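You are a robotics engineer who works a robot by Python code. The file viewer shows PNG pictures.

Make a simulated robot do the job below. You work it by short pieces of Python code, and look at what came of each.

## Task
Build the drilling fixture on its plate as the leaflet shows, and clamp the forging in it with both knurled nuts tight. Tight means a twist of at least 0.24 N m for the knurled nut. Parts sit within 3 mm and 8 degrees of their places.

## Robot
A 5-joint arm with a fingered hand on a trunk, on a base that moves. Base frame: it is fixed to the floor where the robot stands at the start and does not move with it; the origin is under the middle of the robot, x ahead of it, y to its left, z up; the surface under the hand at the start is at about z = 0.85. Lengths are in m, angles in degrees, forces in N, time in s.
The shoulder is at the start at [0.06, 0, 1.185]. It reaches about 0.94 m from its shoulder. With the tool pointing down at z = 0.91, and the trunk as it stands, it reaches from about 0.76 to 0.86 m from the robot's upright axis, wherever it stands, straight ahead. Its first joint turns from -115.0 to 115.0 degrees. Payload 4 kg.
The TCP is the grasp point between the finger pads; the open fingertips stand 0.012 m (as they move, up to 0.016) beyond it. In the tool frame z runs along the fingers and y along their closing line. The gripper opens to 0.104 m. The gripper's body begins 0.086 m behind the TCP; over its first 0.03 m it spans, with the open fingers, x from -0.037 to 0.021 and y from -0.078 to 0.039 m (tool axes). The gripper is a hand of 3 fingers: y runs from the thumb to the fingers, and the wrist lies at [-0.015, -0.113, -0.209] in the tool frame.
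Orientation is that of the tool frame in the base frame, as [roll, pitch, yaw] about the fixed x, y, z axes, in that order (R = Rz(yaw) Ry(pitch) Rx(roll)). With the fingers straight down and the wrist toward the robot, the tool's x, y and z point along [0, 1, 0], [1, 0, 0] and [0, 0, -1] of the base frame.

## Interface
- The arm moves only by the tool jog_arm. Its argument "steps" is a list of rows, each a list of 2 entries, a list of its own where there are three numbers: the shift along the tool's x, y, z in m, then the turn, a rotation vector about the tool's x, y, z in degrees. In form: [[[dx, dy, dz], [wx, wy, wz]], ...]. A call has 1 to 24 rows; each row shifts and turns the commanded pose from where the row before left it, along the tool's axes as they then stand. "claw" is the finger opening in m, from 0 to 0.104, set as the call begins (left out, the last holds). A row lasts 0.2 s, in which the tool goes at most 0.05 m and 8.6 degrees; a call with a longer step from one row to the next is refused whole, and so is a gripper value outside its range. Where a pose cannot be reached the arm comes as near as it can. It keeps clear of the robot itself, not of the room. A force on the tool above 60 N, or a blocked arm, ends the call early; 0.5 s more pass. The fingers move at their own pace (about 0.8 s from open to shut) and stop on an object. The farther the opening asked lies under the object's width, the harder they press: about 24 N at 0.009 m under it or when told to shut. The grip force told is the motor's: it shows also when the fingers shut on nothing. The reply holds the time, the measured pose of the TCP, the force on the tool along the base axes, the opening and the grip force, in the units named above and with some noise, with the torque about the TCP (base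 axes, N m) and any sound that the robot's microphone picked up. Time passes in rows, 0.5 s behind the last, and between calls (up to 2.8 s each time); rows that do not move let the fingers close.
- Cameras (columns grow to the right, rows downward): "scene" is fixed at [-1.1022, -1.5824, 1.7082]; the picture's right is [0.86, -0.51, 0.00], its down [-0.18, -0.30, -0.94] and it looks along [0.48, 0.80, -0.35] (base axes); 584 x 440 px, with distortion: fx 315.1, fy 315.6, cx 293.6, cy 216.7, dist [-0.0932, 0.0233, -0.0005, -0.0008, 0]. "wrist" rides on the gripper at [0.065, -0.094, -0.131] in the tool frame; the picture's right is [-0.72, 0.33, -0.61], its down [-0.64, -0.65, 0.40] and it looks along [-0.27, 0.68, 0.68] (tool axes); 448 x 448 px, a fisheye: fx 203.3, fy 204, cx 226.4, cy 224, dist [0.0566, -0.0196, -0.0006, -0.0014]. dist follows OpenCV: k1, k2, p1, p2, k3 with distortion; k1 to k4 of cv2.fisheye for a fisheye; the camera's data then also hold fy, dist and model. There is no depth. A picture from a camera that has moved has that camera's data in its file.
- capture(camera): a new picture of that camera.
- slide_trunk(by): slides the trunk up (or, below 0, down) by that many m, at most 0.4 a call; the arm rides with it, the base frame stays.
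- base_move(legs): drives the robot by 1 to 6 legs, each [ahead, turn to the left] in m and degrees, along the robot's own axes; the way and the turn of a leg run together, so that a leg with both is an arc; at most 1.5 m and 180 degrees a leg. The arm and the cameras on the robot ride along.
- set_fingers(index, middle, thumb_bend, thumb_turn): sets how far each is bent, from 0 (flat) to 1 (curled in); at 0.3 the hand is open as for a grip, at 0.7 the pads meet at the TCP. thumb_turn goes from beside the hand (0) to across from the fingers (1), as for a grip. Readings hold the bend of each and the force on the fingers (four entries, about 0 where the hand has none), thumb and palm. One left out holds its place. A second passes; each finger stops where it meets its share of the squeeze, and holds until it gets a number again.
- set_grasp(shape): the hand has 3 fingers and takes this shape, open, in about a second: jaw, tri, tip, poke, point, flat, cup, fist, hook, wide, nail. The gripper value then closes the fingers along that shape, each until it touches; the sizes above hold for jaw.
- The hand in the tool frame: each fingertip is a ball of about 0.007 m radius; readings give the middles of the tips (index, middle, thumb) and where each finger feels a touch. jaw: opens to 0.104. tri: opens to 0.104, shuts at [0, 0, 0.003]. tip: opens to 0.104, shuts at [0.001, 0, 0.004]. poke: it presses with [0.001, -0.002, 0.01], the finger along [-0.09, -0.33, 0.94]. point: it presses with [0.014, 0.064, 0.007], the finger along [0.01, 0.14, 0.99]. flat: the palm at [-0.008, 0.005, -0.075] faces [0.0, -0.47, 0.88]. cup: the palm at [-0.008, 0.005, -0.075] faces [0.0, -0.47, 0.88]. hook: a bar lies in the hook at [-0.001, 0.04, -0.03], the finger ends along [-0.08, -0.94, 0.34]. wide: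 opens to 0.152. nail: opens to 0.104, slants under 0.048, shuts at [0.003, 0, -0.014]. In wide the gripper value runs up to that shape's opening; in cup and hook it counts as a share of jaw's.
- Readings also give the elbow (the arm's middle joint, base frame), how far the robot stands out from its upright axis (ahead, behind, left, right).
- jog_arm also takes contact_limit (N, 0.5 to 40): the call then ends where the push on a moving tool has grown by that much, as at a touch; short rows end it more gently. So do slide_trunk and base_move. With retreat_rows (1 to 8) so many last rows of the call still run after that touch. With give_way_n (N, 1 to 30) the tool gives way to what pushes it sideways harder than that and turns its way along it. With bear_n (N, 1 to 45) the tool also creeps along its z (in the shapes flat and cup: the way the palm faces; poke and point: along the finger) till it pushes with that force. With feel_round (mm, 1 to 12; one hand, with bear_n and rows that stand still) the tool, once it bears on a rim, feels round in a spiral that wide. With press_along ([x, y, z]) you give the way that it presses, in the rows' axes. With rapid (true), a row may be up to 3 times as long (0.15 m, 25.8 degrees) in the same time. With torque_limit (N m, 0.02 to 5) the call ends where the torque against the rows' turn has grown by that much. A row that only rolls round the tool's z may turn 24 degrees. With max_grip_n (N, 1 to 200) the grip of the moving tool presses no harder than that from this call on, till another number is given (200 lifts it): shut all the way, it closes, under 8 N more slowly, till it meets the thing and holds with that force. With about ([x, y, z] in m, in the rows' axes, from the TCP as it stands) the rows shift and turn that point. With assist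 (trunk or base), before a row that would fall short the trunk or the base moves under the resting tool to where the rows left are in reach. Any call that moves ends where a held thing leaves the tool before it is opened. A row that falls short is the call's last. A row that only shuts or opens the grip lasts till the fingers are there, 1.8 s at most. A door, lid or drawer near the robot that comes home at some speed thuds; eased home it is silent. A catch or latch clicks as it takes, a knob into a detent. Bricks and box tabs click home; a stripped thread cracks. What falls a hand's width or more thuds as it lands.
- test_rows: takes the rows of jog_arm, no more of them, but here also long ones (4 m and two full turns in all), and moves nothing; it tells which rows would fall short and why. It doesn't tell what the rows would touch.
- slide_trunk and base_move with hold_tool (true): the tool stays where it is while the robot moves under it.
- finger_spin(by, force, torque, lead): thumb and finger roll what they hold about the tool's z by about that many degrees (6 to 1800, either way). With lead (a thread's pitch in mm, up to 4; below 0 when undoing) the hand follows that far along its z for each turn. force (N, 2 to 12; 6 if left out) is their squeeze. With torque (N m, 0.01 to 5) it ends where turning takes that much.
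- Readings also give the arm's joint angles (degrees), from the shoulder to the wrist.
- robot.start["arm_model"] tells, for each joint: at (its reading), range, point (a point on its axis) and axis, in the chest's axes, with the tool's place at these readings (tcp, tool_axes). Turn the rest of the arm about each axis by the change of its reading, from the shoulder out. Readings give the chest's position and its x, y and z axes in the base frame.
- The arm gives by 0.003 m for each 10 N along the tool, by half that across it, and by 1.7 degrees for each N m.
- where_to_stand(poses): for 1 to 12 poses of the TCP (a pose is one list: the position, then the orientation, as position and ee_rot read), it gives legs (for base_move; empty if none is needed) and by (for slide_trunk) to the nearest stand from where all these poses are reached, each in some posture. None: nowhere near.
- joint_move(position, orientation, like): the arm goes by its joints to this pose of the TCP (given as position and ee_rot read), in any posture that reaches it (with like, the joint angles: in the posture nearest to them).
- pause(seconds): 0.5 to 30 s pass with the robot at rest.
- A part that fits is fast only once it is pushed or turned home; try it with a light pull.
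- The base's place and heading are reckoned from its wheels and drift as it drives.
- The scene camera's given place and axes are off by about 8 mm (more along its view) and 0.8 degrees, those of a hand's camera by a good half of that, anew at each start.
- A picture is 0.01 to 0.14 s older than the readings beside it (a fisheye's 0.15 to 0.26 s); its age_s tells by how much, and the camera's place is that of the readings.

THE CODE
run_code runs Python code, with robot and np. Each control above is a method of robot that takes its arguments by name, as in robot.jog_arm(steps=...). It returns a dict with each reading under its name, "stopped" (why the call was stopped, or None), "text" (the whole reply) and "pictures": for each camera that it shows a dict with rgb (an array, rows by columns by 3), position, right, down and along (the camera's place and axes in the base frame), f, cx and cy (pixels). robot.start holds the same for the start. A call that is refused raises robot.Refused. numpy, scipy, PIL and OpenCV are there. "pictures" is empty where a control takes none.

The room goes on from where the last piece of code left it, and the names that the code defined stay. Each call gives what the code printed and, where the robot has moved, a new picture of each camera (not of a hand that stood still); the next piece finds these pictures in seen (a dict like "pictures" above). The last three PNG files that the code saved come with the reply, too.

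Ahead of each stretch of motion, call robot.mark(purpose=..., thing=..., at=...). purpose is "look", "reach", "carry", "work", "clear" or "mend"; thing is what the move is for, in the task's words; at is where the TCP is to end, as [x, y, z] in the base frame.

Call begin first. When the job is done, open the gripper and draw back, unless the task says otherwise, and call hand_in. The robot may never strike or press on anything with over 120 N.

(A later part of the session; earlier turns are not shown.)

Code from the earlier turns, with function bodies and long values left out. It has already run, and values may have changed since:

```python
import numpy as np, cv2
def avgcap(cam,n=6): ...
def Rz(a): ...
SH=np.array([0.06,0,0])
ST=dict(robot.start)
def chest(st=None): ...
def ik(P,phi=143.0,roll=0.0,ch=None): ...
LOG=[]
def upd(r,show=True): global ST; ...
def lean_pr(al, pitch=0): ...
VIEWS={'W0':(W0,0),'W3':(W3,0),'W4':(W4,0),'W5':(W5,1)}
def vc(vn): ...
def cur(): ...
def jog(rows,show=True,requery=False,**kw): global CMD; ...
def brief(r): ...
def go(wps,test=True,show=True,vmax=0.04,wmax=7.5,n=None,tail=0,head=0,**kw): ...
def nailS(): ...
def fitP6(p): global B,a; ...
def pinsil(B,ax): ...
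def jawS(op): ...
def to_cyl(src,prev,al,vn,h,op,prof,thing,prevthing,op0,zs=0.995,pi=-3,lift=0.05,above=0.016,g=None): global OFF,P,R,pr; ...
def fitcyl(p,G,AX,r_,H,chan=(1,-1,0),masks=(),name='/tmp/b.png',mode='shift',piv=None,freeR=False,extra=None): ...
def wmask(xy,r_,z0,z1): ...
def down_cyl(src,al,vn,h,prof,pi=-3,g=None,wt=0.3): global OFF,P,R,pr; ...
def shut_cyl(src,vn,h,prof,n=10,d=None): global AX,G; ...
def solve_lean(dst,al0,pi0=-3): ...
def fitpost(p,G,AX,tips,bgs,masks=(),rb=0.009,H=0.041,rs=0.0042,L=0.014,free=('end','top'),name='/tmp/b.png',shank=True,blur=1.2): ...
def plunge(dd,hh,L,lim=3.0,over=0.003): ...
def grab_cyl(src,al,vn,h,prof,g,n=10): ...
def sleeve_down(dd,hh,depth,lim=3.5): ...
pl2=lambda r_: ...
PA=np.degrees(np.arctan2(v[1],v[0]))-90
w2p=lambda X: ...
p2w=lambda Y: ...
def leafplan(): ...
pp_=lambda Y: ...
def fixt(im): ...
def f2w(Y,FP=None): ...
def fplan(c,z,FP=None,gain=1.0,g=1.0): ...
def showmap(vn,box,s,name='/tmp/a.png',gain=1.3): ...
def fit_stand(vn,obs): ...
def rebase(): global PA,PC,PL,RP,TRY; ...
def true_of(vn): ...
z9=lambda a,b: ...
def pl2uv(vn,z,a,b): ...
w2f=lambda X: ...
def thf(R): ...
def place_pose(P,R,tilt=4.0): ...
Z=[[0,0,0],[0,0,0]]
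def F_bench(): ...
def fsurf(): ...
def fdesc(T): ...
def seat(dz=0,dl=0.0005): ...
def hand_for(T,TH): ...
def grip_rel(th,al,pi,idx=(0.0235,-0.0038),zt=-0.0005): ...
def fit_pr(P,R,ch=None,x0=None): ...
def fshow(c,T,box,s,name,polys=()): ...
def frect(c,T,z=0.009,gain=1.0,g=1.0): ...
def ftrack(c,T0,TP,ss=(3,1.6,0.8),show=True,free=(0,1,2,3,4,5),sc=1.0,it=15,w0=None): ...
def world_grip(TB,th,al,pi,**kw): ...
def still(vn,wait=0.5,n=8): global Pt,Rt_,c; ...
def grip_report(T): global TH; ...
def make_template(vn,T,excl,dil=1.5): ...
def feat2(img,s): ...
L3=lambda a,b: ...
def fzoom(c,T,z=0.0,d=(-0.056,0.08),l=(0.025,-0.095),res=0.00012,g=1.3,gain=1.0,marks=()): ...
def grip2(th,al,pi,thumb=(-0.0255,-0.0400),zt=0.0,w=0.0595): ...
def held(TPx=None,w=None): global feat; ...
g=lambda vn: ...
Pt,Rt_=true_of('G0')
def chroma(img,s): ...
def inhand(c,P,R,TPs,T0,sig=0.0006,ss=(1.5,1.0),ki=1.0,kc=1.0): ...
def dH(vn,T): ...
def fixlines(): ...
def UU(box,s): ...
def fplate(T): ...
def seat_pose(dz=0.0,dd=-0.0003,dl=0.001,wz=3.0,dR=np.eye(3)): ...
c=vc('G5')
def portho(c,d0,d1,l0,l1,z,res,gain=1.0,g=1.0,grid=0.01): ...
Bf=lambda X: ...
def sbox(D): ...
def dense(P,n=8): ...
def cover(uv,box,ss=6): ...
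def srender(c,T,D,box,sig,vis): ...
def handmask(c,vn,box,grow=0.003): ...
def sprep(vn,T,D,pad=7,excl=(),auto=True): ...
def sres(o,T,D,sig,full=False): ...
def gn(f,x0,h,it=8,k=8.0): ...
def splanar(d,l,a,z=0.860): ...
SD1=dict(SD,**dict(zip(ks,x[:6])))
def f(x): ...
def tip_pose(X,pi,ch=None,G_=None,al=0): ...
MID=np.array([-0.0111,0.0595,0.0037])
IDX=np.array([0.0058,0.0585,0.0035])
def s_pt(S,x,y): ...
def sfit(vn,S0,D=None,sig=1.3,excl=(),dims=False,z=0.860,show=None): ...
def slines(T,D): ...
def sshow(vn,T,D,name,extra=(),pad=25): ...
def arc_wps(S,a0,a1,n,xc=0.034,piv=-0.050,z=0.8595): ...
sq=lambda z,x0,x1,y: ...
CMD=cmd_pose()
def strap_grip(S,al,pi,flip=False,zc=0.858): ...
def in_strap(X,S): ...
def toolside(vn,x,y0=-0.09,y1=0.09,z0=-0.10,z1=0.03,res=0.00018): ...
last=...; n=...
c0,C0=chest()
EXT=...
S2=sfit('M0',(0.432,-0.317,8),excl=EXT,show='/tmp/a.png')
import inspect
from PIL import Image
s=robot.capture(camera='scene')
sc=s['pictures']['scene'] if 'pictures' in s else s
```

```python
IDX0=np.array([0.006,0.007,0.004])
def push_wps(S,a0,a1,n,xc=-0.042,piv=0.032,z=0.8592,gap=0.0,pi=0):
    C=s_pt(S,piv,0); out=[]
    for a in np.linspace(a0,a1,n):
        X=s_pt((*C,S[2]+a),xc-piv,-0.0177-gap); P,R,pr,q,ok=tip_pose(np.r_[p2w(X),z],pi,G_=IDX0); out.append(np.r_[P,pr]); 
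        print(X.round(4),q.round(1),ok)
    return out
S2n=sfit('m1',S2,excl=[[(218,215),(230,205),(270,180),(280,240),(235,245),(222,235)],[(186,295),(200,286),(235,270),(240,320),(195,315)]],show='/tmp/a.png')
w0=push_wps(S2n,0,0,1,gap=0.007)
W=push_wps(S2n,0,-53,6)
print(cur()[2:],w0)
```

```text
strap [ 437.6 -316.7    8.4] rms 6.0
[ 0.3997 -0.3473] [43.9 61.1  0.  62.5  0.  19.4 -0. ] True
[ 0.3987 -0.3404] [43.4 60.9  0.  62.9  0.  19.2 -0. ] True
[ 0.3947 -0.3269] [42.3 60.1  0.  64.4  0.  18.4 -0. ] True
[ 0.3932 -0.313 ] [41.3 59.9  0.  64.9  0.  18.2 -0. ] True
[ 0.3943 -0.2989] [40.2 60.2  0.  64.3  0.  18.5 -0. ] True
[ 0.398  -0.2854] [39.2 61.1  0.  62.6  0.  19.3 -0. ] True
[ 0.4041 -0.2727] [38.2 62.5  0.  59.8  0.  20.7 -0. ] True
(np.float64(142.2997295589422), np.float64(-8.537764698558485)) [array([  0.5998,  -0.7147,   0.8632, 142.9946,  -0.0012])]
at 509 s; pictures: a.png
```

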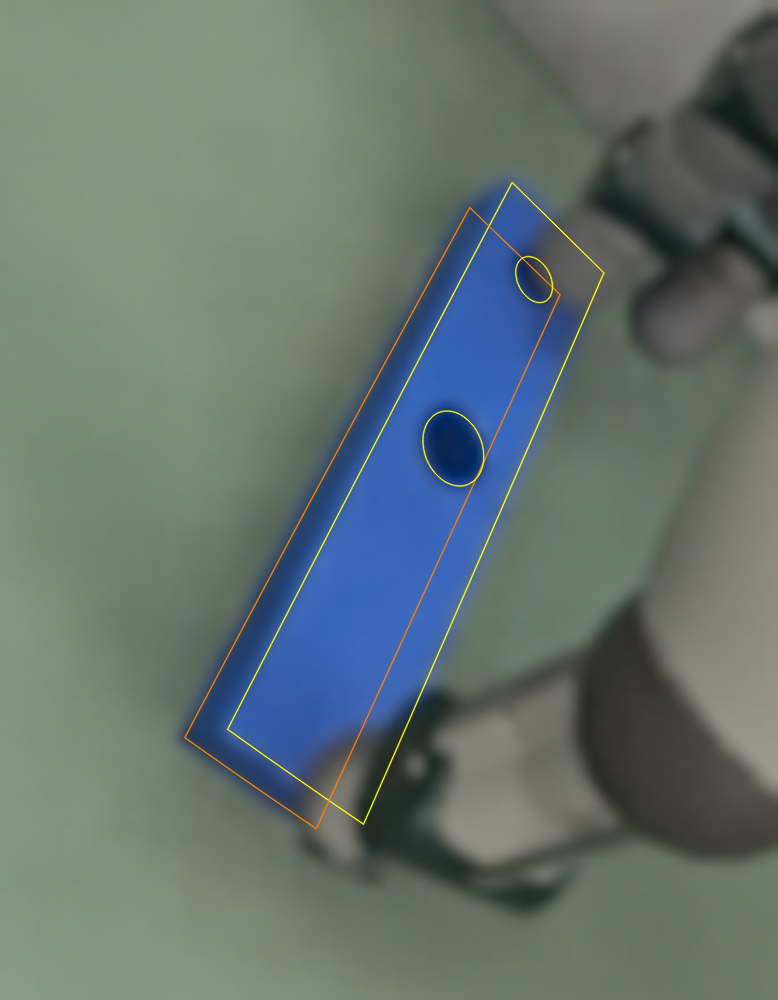

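```python
S2=S2n
robot.mark(purpose='reach',thing='strap',at=[float(v) for v in w0[0][:3]])
a=w0[0].copy(); a[2]=0.881; b=w0[0].copy(); b[2]=0.876
r=go([a,b],vmax=0.015,claw=0.002,max_grip_n=6)
r=go([w0[0]],vmax=0.005,contact_limit=4,tail=2)
p=still('m2',0)
print(ST['fingertips'],ST['bend'])
tp=Pt+np.array(ST['fingertips'])@Rt_.T; print(tp)
sshow('m2',splanar(*S2),SD1,'/tmp/a.png',pad=50)
```

```text
clock: 510.1 | position: [0.6013, -0.7146, 0.8798] | ft_force: [1.1, -0.2, 0.0] | torque: [0.03, -0.01, 0.03] | grip_width: 0.0648 | finger_force: 0.0 | bend: [0.46, 0.52, 0.42, 0.99] | finger forces: [0.1, 0.0, 0.1, 0.0, 0.0, 0.0] | fingertips: [[0.0065, 0.0383, 0.0044], [-0.0112, 0.0302, 0.004], [0.0008, -0.0419, 0.0045]] | rot [179.9, 0.0, 73.3] | cmd [ 0.5996 -0.7144  0.8772]
clock: 511.8 | position: [0.6015, -0.7128, 0.8653] | ft_force: [0.0, -0.1, 0.4] | mean force: [0.16, -0.04, -0.23] | torque: [0.0, 0.0, -0.04] | grip_width: 0.0081 | finger_force: 0.0 | bend: [0.69, 0.71, 0.62, 1.0] | finger forces: [0.1, 0.1, 0.1, 0.0, 0.1, 0.0] | fingertips: [[0.0059, 0.0071, 0.004], [-0.0114, 0.003, 0.0039], [-0.0003, -0.0194, 0.003]] | rot [180.0, 0.0, 73.4] | cmd [ 0.5996 -0.7144  0.8644]
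m2 [ 0.6006 -0.7131  0.8652] cmd [ 0.5996 -0.7144  0.8644] F [0.16, -0.04, -0.23] tq [0.0, 0.0, -0.04]
[[0.0059, 0.0071, 0.004], [-0.0114, 0.003, 0.0039], [-0.0003, -0.0194, 0.003]] [0.69, 0.71, 0.62, 1.0]
[[ 0.6091 -0.7095  0.8612]
 [ 0.6003 -0.7249  0.8613]
 [ 0.582  -0.7079  0.8622]]
at 512 s; pictures: scene, wrist, a.png
```

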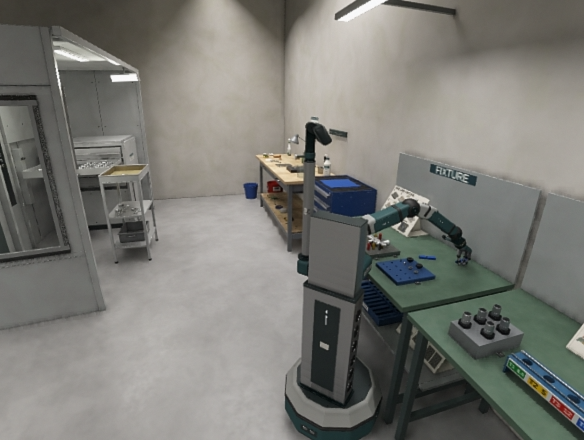

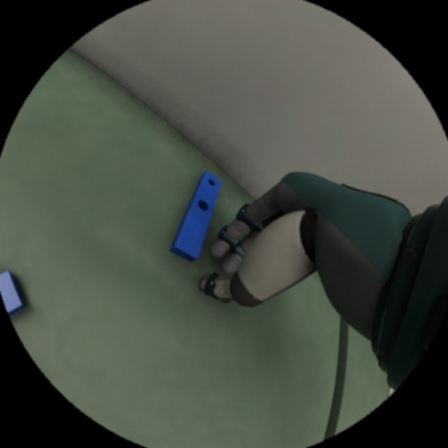

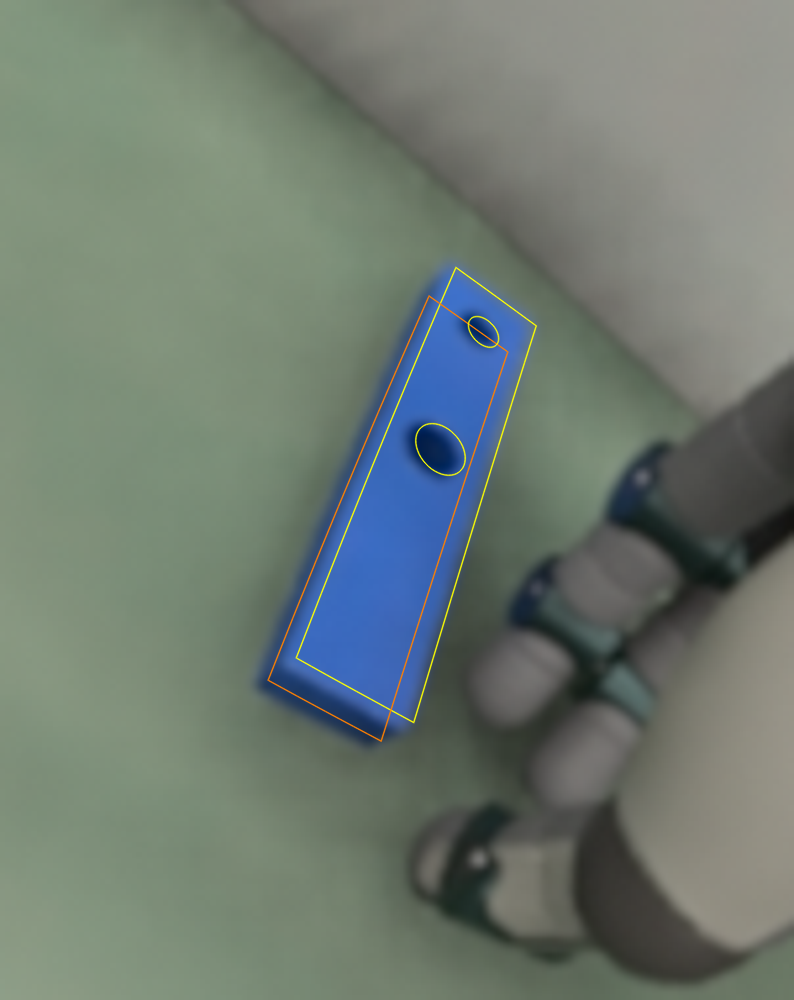

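```python
OFF=np.array([0.0005,0.0005,0.0005])
W=push_wps(S2,0,-40,5)
robot.mark(purpose='work',thing='strap',at=[float(v) for v in W[-1][:3]])
r=go(W,vmax=0.006,contact_limit=8,tail=2)
p=still('m3',0)
tp=Pt+np.array(ST['fingertips'])@Rt_.T; print(tp)
C=s_pt(S2,0.032,0); g=(*s_pt((*C,S2[2]-40),-0.032,0),S2[2]-40)
sshow('m3',splanar(*g),SD1,'/tmp/a.png',pad=50)
```

```text
[ 0.3987 -0.3404] [43.4 60.9  0.  62.9  0.  19.2 -0. ] True
[ 0.3948 -0.3277] [42.4 60.2  0.  64.3  0.  18.5 -0. ] True
[ 0.3932 -0.3145] [41.4 59.9  0.  64.9  0.  18.2 -0. ] True
[ 0.3939 -0.3013] [40.4 60.2  0.  64.4  0.  18.4 -0. ] True
[ 0.3969 -0.2884] [39.4 60.9  0.  63.   0.  19.1 -0. ] True
clock: 514.9 | position: [0.6127, -0.6574, 0.8643] | ft_force: [-0.5, -0.5, -0.2] | mean force: [-0.19, -0.24, 0.14] | torque: [0.0, -0.02, 0.01] | grip_width: 0.0 | finger_force: 6.3 | bend: [0.7, 0.71, 0.7, 1.0] | finger forces: [0.0, 0.1, 0.0, 0.0, 0.0, 0.0] | fingertips: [[0.0063, 0.003, 0.0043], [-0.0118, 0.0023, 0.0031], [0.0002, -0.0068, 0.0027]] | rot [180.0, -0.2, 77.5] | cmd [ 0.6114 -0.658   0.8627]
m3 [ 0.6123 -0.6575  0.8621] cmd [ 0.6114 -0.658   0.8627] F [-0.19, -0.24, 0.14] tq [0.0, -0.02, 0.01]
[[ 0.6166 -0.652   0.8578]
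 [ 0.612  -0.6695  0.859 ]
 [ 0.6057 -0.6558  0.8594]]
at 515 s; pictures: scene, wrist, a.png
```

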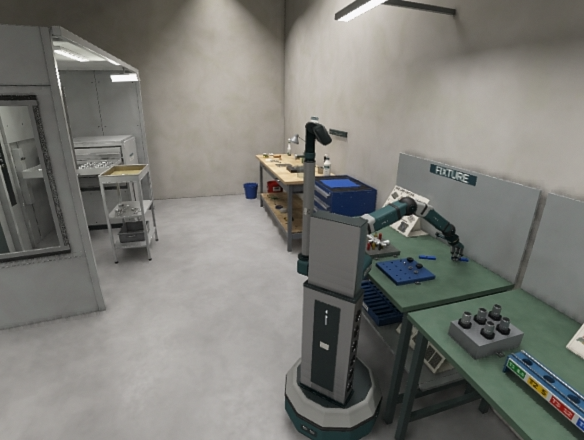

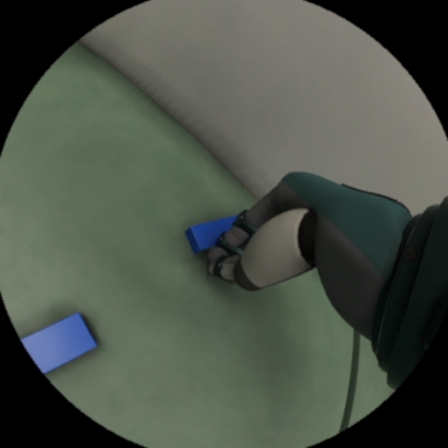

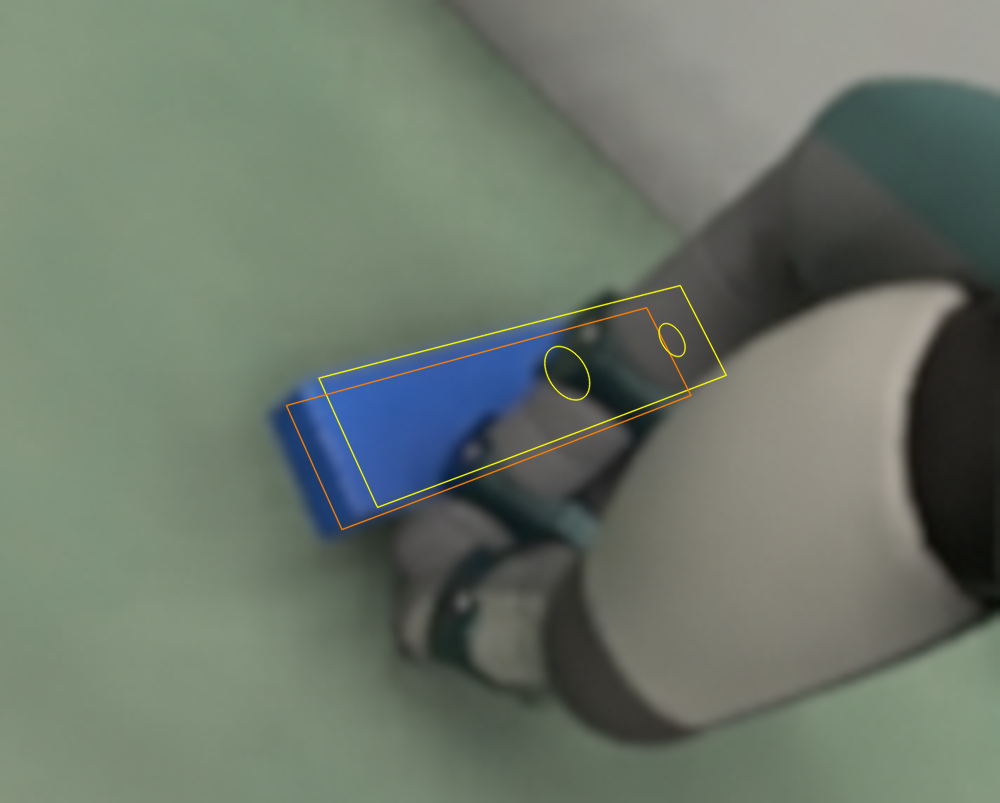

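```python
ex=[[(204,249),(214,243),(222,232),(234,222),(238,208),(320,150),(330,300),(200,300)]]
g2=(*s_pt(g,-0.003,0),g[2])
S2b=sfit('m3',g2,excl=ex,show='/tmp/a.png')
NG=np.array([0.002,0,-0.0145])
for dA in(0,-8,-12,-16):
    C=s_pt(S2b,0.032,0); S_=(*s_pt((*C,S2b[2]+dA),-0.032,0),S2b[2]+dA)
    X=np.r_[p2w(s_pt(S_,-0.0035,0)),0.858]
    for al in(-35,-38,-40,-43):
        P,R,pr,q,ok=tip_pose(X,0,G_=NG,al=al); cl=np.degrees(np.arctan2(R[1,1],R[0,1]))-PA
        print(dA,al,round(S_[2],1),'closing',round(cl,1),'need',round(cl-90,1),q.round(1),ok)
```

```text
strap [ 438.3 -294.2  -32.3] rms 3.8
0 -35 -32.3 closing 41.0 need -49.0 [ 37.6  67.6   0.   57.7   0.    5.6 -49.3] True
0 -38 -32.3 closing 43.1 need -46.9 [ 37.5  67.    0.   59.8   0.    2.2 -52.4] True
0 -40 -32.3 closing 44.4 need -45.6 [ 37.4  66.7   0.   61.1   0.   -0.1 -54.3] True
0 -43 -32.3 closing 46.2 need -43.8 [ 37.3  66.4   0.   63.    0.   -3.7 -57.2] True
-8 -35 -40.3 closing 41.3 need -48.7 [ 37.3  68.2   0.   56.3   0.    6.3 -49.3] True
-8 -38 -40.3 closing 43.4 need -46.6 [ 37.2  67.6   0.   58.5   0.    2.9 -52.4] True
-8 -40 -40.3 closing 44.6 need -45.4 [ 37.1  67.3   0.   59.9   0.    0.5 -54.3] True
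-8 -43 -40.3 closing 46.4 need -43.6 [ 37.   66.9   0.   61.8   0.   -3.  -57.2] True
-12 -35 -44.3 closing 41.4 need -48.6 [ 37.2  68.6   0.   55.6   0.    6.7 -49.3] True
-12 -38 -44.3 closing 43.5 need -46.5 [ 37.1  68.    0.   57.8   0.    3.2 -52.4] True
-12 -40 -44.3 closing 44.8 need -45.2 [ 37.   67.7   0.   59.2   0.    0.9 -54.3] True
-12 -43 -44.3 closing 46.6 need -43.4 [ 36.9  67.3   0.   61.1   0.   -2.7 -57.2] True
-16 -35 -48.3 closing 41.5 need -48.5 [ 37.1  69.    0.   54.7   0.    7.1 -49.3] True
-16 -38 -48.3 closing 43.6 need -46.4 [ 36.9  68.4   0.   57.    0.    3.6 -52.4] True
-16 -40 -48.3 closing 44.9 need -45.1 [ 36.9  68.1   0.   58.4   0.    1.3 -54.3] True
-16 -43 -48.3 closing 46.7 need -43.3 [ 36.8  67.6   0.   60.4   0.   -2.3 -57.2] True
at 515 s; pictures: a.png
```

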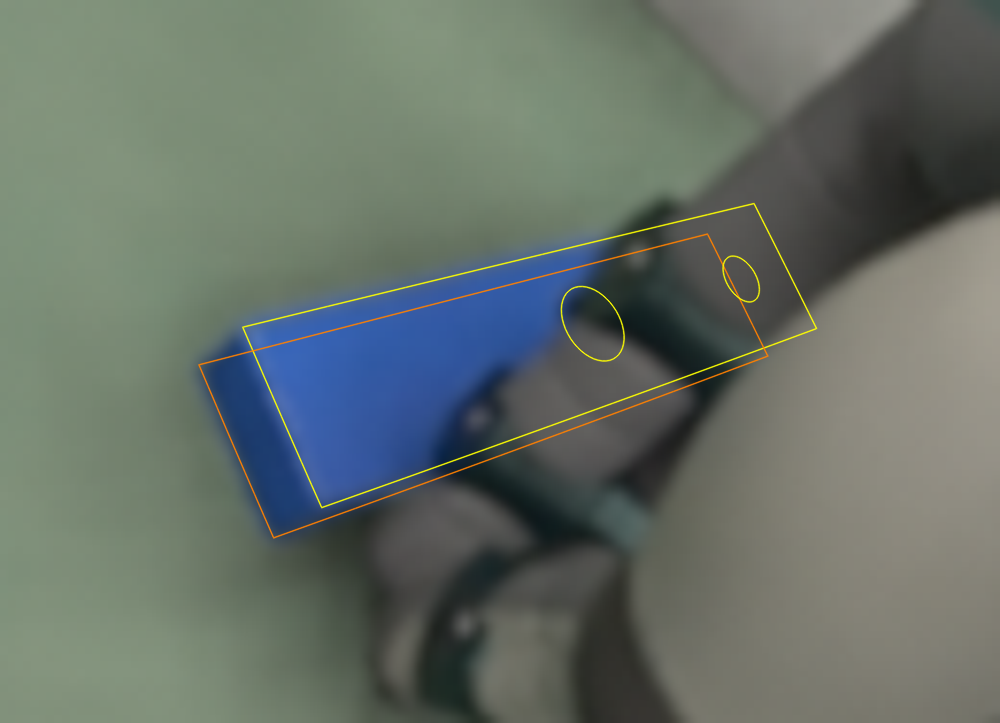

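```python
print(in_strap(tp[0],S2b))
C=np.r_[p2w(s_pt(S2b,0.031,0)),0]
P0=CMD[0]+OFF; it=tp[0].copy()
W=[]
for a in(-4.4,-8.8,-13.2):
    d=C+Rz(a)@(it-C)-it; d[2]=0.0003; W.append(np.r_[P0+d,cur()[2:]])
r=go(W,vmax=0.005,contact_limit=8,tail=1)
robot.mark(purpose='reach',thing='strap',at=[0.64,-0.67,0.9])
e=W[-1].copy(); e[:3]+=[-0.003,-0.002,0.008]
X=np.r_[p2w(s_pt((*s_pt((*s_pt(S2b,0.031,0),S2b[2]-13.2),-0.031,0),S2b[2]-13.2),-0.0035,0)),0.905]
P,R,pr,q,ok=tip_pose(X,0,G_=NG,al=-40); print(P,pr,q,ok)
e2=e.copy(); e2[2]+=0.015
r=go([e,e2,np.r_[P,pr]],vmax=0.03,claw=0.03)
r=upd(robot.set_grasp(shape='nail'),False); brief(r)
p=still('m4',0)
g=(*s_pt((*s_pt(S2b,0.031,0),S2b[2]-13.2),-0.031,0),S2b[2]-13.2)
sshow('m4',splanar(*g),SD1,'/tmp/a.png',pad=50)
```

```text
[-0.0412 -0.0189 -0.0022]
clock: 516.1 | position: [0.6226, -0.645, 0.8639] | ft_force: [-0.4, 0.3, -0.5] | torque: [0.0, -0.02, 0.0] | grip_width: 0.0 | finger_force: 6.1 | bend: [0.7, 0.71, 0.7, 1.0] | finger forces: [0.0, 0.1, 0.1, 0.0, 0.0, 0.0] | fingertips: [[0.0063, 0.003, 0.0043], [-0.0118, 0.0023, 0.0031], [0.0002, -0.0068, 0.0027]] | rot [179.9, 0.0, 78.9] | cmd [ 0.6221 -0.6446  0.863 ]
[ 0.6681 -0.6709  0.8952] (np.float64(127.71542740155668), np.float64(-54.34861633295083)) [ 36.9684  62.5626   0.      60.9142   0.       4.2386 -54.3486] True
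clock: 519.0 | position: [0.6673, -0.6696, 0.8946] | ft_force: [0.2, -0.4, -0.6] | torque: [0.01, 0.02, 0.03] | grip_width: 0.0301 | finger_force: 0.1 | bend: [0.59, 0.59, 0.58, 1.0] | finger forces: [0.1, 0.0, 0.1, 0.0, 0.1, 0.1] | fingertips: [[0.0061, 0.0218, 0.0036], [-0.0112, 0.0222, 0.0036], [-0.0004, -0.0228, 0.0033]] | rot [179.7, 39.9, 120.3] | cmd [ 0.6676 -0.6714  0.8947]
clock: 519.9 | position: [0.6675, -0.6696, 0.8945] | ft_force: [0.3, -0.3, -0.6] | torque: [-0.01, -0.03, -0.04] | grip_width: 0.0952 | finger_force: 0.1 | bend: [0.32, 0.9, 0.33, 0.97] | finger forces: [0.1, 0.0, 0.1, 0.0, 0.0, 0.0] | fingertips: [[0.0011, 0.0556, 0.004], [-0.0087, -0.004, -0.0413], [0.0, -0.0579, 0.0028]] | rot [179.7, 39.9, 120.3] | cmd [ 0.6676 -0.6714  0.8947]
m4 [ 0.6694 -0.6692  0.8952] cmd [ 0.6676 -0.6714  0.8947] F [-0.19, -0.24, 0.14] tq [-0.01, -0.03, -0.04]
at 521 s; pictures: scene, wrist, a.png
```

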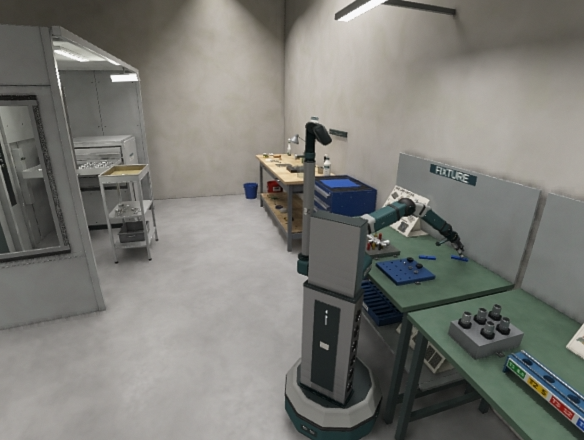

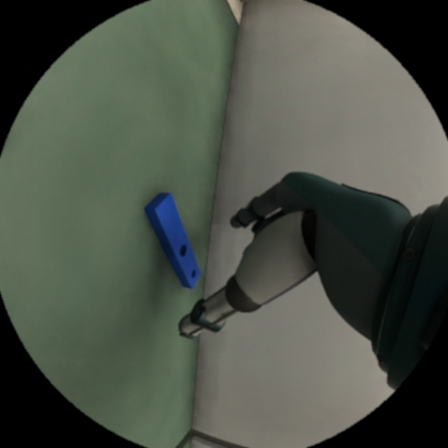

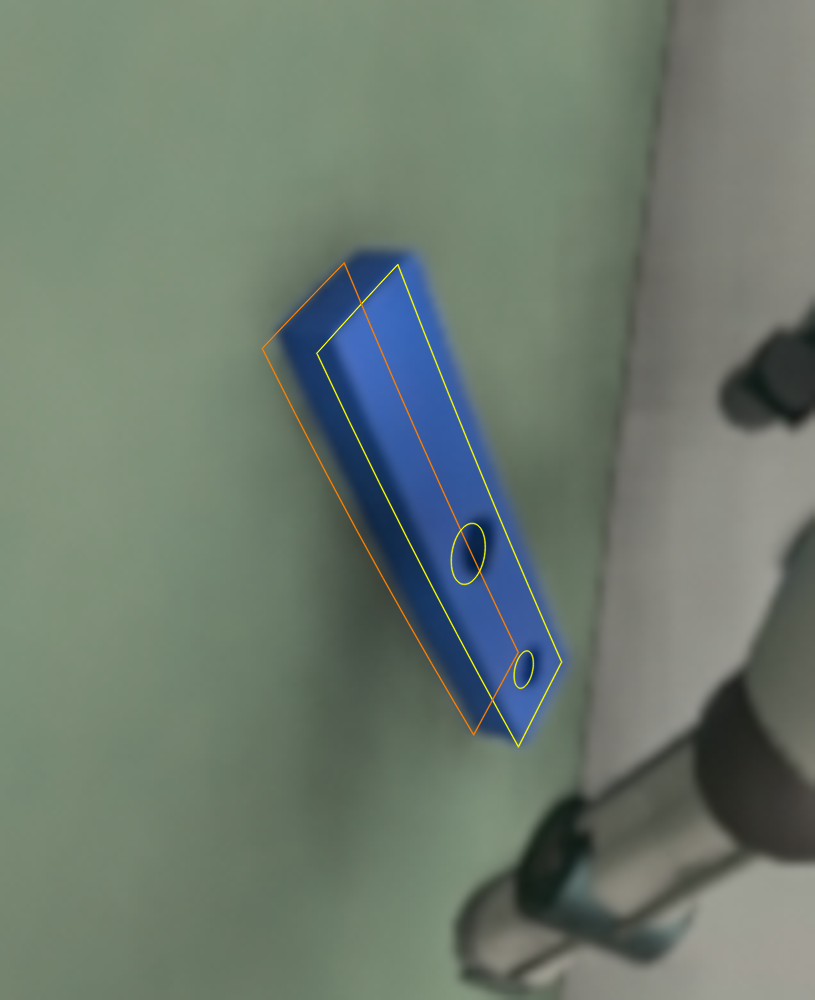

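```python
S2c=sfit('m4',g,show='/tmp/a.png',dims=True)
print(Pt-CMD[0], ST['position'])
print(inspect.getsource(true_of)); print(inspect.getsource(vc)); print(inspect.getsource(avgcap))
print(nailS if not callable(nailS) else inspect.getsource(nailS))
# earlier nail readings
seenN=set()
for L in LOG:
    if L.get('shape')=='nail':
        k=round(L['grip_width'],3)
        if k not in seenN: seenN.add(k); print(L['clock'],L['grip_width'],L['finger_force'],L['fingertips'],L['bend'],L['position'][2])
```

```text
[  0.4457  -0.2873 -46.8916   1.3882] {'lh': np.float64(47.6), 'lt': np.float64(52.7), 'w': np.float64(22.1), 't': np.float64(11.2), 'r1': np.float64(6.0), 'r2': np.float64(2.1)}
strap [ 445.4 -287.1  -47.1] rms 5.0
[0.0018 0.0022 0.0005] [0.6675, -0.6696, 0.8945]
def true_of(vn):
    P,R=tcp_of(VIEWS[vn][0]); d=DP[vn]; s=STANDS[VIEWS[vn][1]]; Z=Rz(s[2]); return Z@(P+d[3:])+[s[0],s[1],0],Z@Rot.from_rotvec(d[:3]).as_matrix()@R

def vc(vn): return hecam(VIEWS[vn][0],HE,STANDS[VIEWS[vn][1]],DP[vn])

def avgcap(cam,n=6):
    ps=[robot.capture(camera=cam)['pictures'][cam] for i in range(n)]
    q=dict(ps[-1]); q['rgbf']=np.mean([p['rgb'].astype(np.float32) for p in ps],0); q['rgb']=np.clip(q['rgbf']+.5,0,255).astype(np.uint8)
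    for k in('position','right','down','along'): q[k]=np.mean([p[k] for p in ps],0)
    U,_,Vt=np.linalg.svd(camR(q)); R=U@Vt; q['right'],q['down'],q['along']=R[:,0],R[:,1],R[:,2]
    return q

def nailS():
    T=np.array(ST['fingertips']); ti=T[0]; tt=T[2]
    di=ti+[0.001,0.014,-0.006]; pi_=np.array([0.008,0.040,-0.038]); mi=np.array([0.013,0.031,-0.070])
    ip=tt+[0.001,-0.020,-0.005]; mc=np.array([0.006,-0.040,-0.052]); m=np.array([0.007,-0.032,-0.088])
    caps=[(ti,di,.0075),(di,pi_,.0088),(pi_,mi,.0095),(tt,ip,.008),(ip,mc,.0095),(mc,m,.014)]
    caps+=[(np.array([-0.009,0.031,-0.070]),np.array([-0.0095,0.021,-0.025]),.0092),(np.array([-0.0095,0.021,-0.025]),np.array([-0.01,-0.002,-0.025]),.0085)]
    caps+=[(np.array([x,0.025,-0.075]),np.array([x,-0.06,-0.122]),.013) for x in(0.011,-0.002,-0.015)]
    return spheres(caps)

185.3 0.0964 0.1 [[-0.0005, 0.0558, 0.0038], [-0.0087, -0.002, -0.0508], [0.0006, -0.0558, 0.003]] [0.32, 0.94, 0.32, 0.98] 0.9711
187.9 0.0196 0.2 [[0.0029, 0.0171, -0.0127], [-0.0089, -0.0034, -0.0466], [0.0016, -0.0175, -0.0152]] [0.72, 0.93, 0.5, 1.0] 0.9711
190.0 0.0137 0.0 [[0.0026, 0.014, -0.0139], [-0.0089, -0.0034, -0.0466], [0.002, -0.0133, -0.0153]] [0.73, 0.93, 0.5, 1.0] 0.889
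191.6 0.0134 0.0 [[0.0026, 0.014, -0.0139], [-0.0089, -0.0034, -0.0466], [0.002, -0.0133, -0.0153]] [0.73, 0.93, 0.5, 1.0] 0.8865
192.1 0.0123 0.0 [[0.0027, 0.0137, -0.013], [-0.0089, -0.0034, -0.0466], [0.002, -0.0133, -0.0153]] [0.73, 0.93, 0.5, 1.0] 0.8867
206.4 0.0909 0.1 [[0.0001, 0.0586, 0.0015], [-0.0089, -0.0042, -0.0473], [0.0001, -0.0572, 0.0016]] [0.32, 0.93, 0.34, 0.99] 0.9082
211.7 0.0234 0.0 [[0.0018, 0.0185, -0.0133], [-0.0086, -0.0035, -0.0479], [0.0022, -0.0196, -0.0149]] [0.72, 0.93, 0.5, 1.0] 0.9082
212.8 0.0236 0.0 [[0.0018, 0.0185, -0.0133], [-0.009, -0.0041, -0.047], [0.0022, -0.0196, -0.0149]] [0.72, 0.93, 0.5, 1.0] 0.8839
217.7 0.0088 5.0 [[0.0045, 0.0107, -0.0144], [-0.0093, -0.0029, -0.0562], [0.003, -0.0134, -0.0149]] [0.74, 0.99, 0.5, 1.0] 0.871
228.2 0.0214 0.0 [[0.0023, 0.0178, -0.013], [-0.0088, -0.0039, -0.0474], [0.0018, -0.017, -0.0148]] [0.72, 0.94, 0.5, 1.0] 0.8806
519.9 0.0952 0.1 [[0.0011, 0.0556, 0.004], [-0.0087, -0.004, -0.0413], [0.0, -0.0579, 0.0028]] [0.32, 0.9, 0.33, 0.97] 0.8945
at 521 s; pictures: a.png
```

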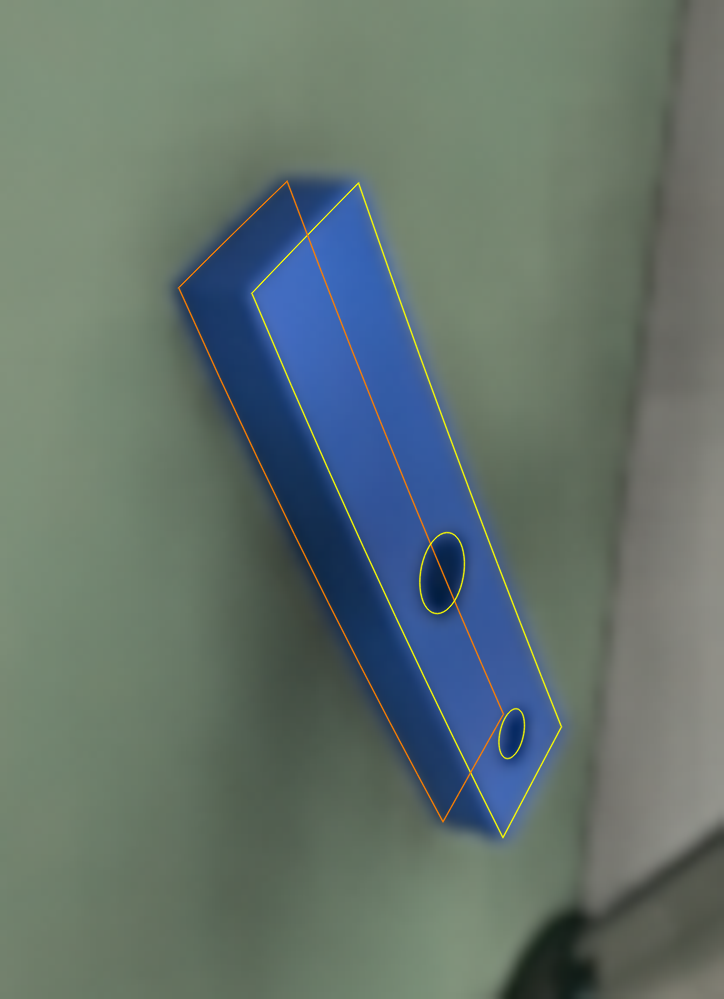

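```python
from scipy.optimize import least_squares
TI=np.array([0.002,0.0178,-0.0131]); TT=np.array([0.002,-0.0178,-0.0149]); NG=(TI+TT)/2
def nail_grip(S,side,z,xg=-0.0035,ch=None,yg=0):
    X=np.r_[p2w(s_pt(S,xg,yg)),z]
    def f(v):
        P,R,pr,q,ok=tip_pose(X,v[1],ch=ch,G_=NG,al=v[0]); u=R@(TI-TT); u/=np.linalg.norm(u)
        return [np.degrees(np.arcsin(u[2])),(np.degrees(np.arctan2(u[1],u[0]))-PA-(S[2]+side*90)+180)%360-180]
    v=least_squares(f,[-38,0]).x
    return tip_pose(X,v[1],ch=ch,G_=NG,al=v[0])+(v,)
P,R,pr,q,ok,v=nail_grip(S2c,1,0.858); print(P,pr,q.round(1),ok,v, 'cam z',(P+R@[0.065,-0.094,-0.131])[2])
OFF=np.array([0.0008,0.0018,0.0003])
robot.mark(purpose='reach',thing='strap',at=[float(x) for x in P])
r=go([np.r_[P+[0,0,0.034],pr],np.r_[P+[0,0,0.019],pr]],vmax=0.006,claw=0.033,max_grip_n=20,tail=3)
p=still('m5',0)
print(ST['fingertips'])
tp=Pt+np.array(ST['fingertips'])@Rt_.T; print(in_strap(tp,S2c))
sshow('m5',splanar(*S2c),SD1,'/tmp/a.png',pad=50)
```

```text
[ 0.6714 -0.6697  0.8489] (np.float64(125.0041815039193), np.float64(-54.14686774007809)) [ 36.9  67.7   0.   60.5   0.   -3.2 -54.1] True [-41.6342  -2.1697] cam z 0.9000211013882525
clock: 523.4 | position: [0.6717, -0.6696, 0.8668] | ft_force: [-0.1, -0.1, 0.6] | mean force: [0.18, -0.14, 0.14] | torque: [-0.03, -0.02, 0.03] | grip_width: 0.0337 | finger_force: 0.1 | bend: [0.7, 0.93, 0.49, 1.0] | finger forces: [0.0, 0.1, 0.0, 0.0, 0.0, 0.0] | fingertips: [[0.0021, 0.0236, -0.0147], [-0.0085, -0.0047, -0.0471], [0.0023, -0.025, -0.0142]] | rot [177.2, 41.4, 118.6] | cmd [ 0.6706 -0.6715  0.8676]
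m5 [ 0.6727 -0.67    0.8683] cmd [ 0.6706 -0.6715  0.8676] F [0.18, -0.14, 0.14] tq [-0.03, -0.02, 0.03]
[[0.0021, 0.0236, -0.0147], [-0.0085, -0.0047, -0.0471], [0.0023, -0.025, -0.0142]]
[[-0.0039  0.0246  0.0187]
 [-0.0165 -0.0052  0.0491]
 [-0.0022 -0.024   0.0166]]
at 523 s; pictures: scene, wrist, a.png
```

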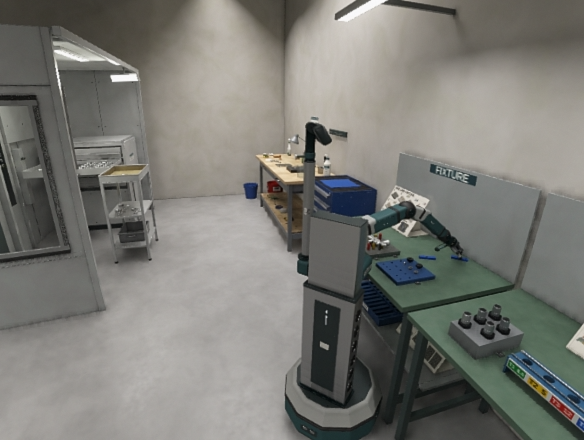

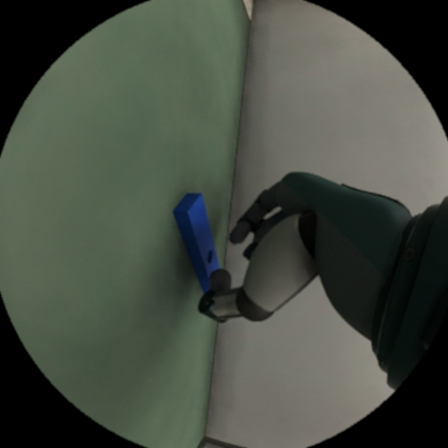

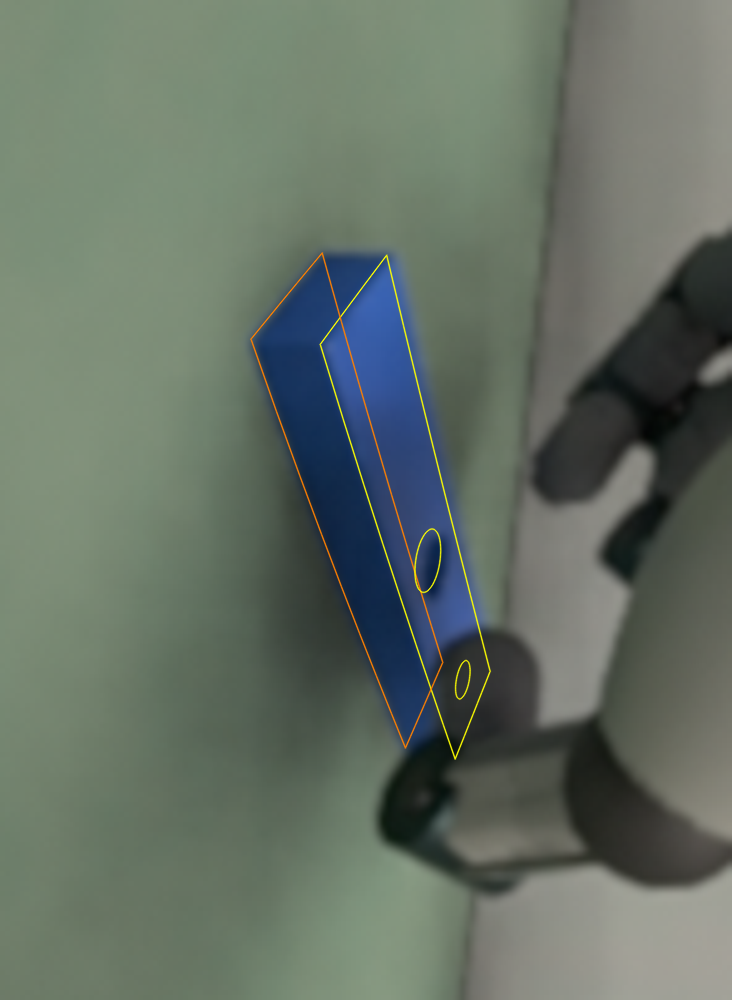

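```python
TI=np.array([0.002,0.0178,-0.0143]); TT=np.array([0.002,-0.0178,-0.0146]); NG=(TI+TT)/2
P,R,pr,q,ok,v=nail_grip(S2c,1,0.858,xg=-0.0038); print(P,pr,q.round(1),ok,v, 'cam z',(P+R@[0.065,-0.094,-0.131])[2])
r=go([np.r_[P+[0,0,0.006],pr]],vmax=0.005,contact_limit=4)
if not r['stopped']: r=go([np.r_[P+[0,0,-0.003],pr]],vmax=0.0013,contact_limit=2.5)
p=still('m6',0.5)
print(ST['fingertips'],ST['finger forces'],ST.get('touch'))
tp=Pt+np.array(ST['fingertips'])@Rt_.T; print(in_strap(tp,S2c))
sshow('m6',splanar(*S2c),SD1,'/tmp/a.png',pad=50)
```

```text
[ 0.6706 -0.6694  0.8478] (np.float64(128.90928677688228), np.float64(-51.7382629284773)) [ 36.9  68.6   0.   56.6   0.    3.8 -51.7] True [-37.6613  -0.3878] cam z 0.9111568255516728
clock: 524.5 | position: [0.6722, -0.6711, 0.8549] | ft_force: [-0.2, 0.6, -0.6] | torque: [0.01, -0.01, -0.01] | grip_width: 0.0337 | finger_force: 0.1 | bend: [0.7, 0.93, 0.49, 1.0] | finger forces: [0.1, 0.0, 0.1, 0.0, 0.0, 0.0] | fingertips: [[0.0021, 0.0236, -0.0147], [-0.0085, -0.0047, -0.0471], [0.0023, -0.025, -0.0142]] | rot [179.3, 37.8, 118.4] | cmd [ 0.6698 -0.6712  0.8535]
clock: 526.4 | position: [0.6692, -0.6705, 0.8485] | ft_force: [-0.6, 0.3, 2.2] | torque: [0.04, 0.07, 0.03] | grip_width: 0.0334 | finger_force: 0.1 | bend: [0.7, 0.93, 0.5, 1.0] | finger forces: [0.0, 0.0, 0.0, 0.0, 2.2, 0.0] | fingertips: [[0.0021, 0.0236, -0.0147], [-0.0085, -0.0047, -0.0471], [0.0018, -0.0238, -0.0149]] | touch: [-, -, [0.007, -0.0185, -0.0085]] | stopped in row 7: the force on the tool changed by as much as was asked; the commanded pose now lies on the row's line, as far along as the tool got | rot [179.3, 37.9, 118.4] | cmd [ 0.6704 -0.6712  0.8479]
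m6 [ 0.6715 -0.6711  0.848 ] cmd [ 0.6704 -0.6712  0.8479] F [-1.14, 0.36, 2.28] tq [0.01, 0.02, 0.0]
[[0.0021, 0.0236, -0.0147], [-0.0085, -0.0047, -0.0471], [0.0018, -0.0238, -0.0149]] [0.1, 0.0, 0.0, 0.1, 2.2, 0.0] [None, None, [0.0071, -0.0189, -0.0078]]
[[-0.0022  0.0236 -0.0015]
 [-0.0136 -0.005   0.0303]
 [-0.002  -0.0238 -0.0016]]
at 527 s; pictures: scene, wrist, a.png
```

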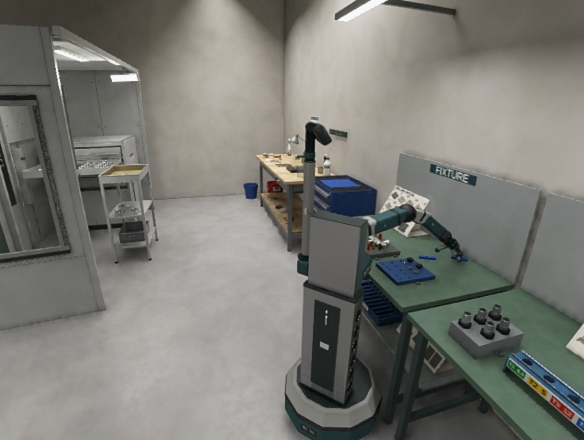

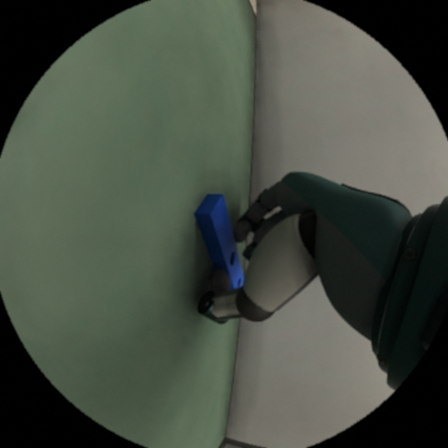

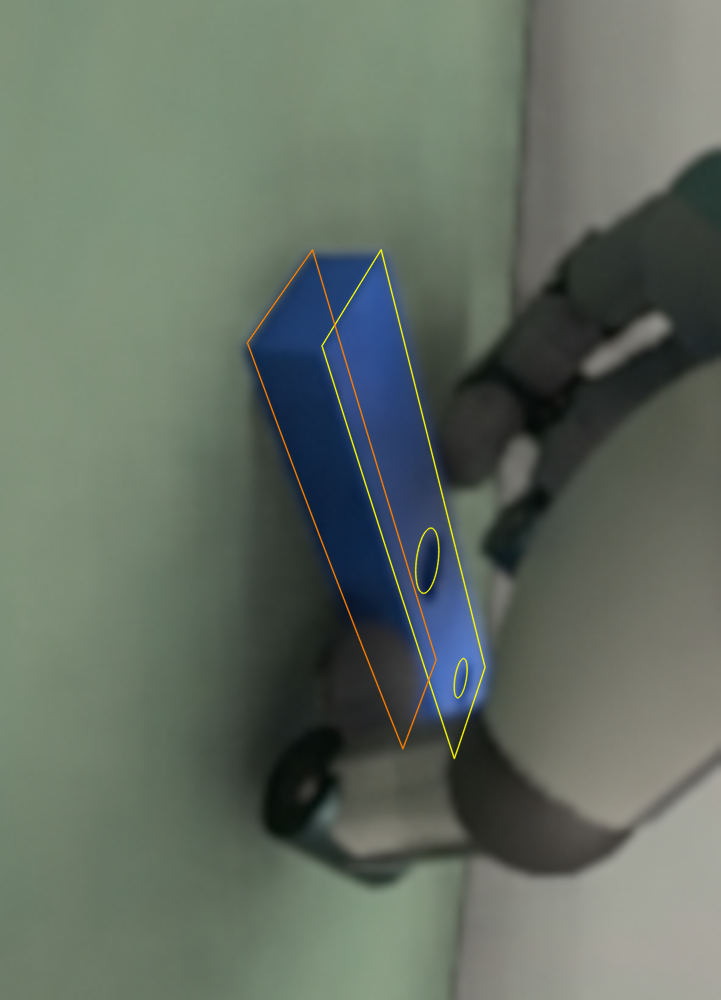

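```python
dn=(CMD[1].T@[0,0,-1.]).tolist()
r=jog([Z]*5,claw=0.0,max_grip_n=7.5,bear_n=2,press_along=dn)
print(ST['fingertips'],ST['finger forces'],ST.get('touch'))
p=still('m7',0)
tp=Pt+np.array(ST['fingertips'])@Rt_.T; print(in_strap(tp,S2c))
sshow('m7',splanar(*S2c),SD1,'/tmp/a.png',pad=50)
```

```text
clock: 528.8 | position: [0.6695, -0.6701, 0.8497] | ft_force: [-1.9, -1.3, 4.4] | mean force: [-0.57, 0.06, 2.91] | torque: [0.0, 0.04, -0.01] | grip_width: 0.0154 | finger_force: 7.7 | bend: [0.73, 0.98, 0.5, 1.0] | finger forces: [10.8, 0.1, 0.0, 0.1, 12.4, 0.2] | fingertips: [[0.0024, 0.0144, -0.0129], [-0.0093, -0.0046, -0.0539], [0.0022, -0.0186, -0.0141]] | touch: [[0.0011, 0.0085, -0.0105], -, [0.0012, -0.0135, -0.0092]] | rot [179.3, 37.9, 118.4] | cmd [ 0.6699 -0.6708  0.8482]
[[0.0024, 0.0144, -0.0129], [-0.0093, -0.0046, -0.0539], [0.0022, -0.0186, -0.0141]] [10.8, 0.1, 0.0, 0.1, 12.4, 0.2] [[0.0011, 0.0085, -0.0105], None, [0.0012, -0.0135, -0.0092]]
m7 [ 0.6704 -0.6706  0.8501] cmd [ 0.6699 -0.6708  0.8482] F [-0.57, 0.06, 2.91] tq [0.0, 0.04, -0.01]
[[-0.0023  0.0137 -0.0011]
 [-0.0181 -0.0056  0.0383]
 [-0.0027 -0.0193 -0.0003]]
at 529 s; pictures: scene, wrist, a.png
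```

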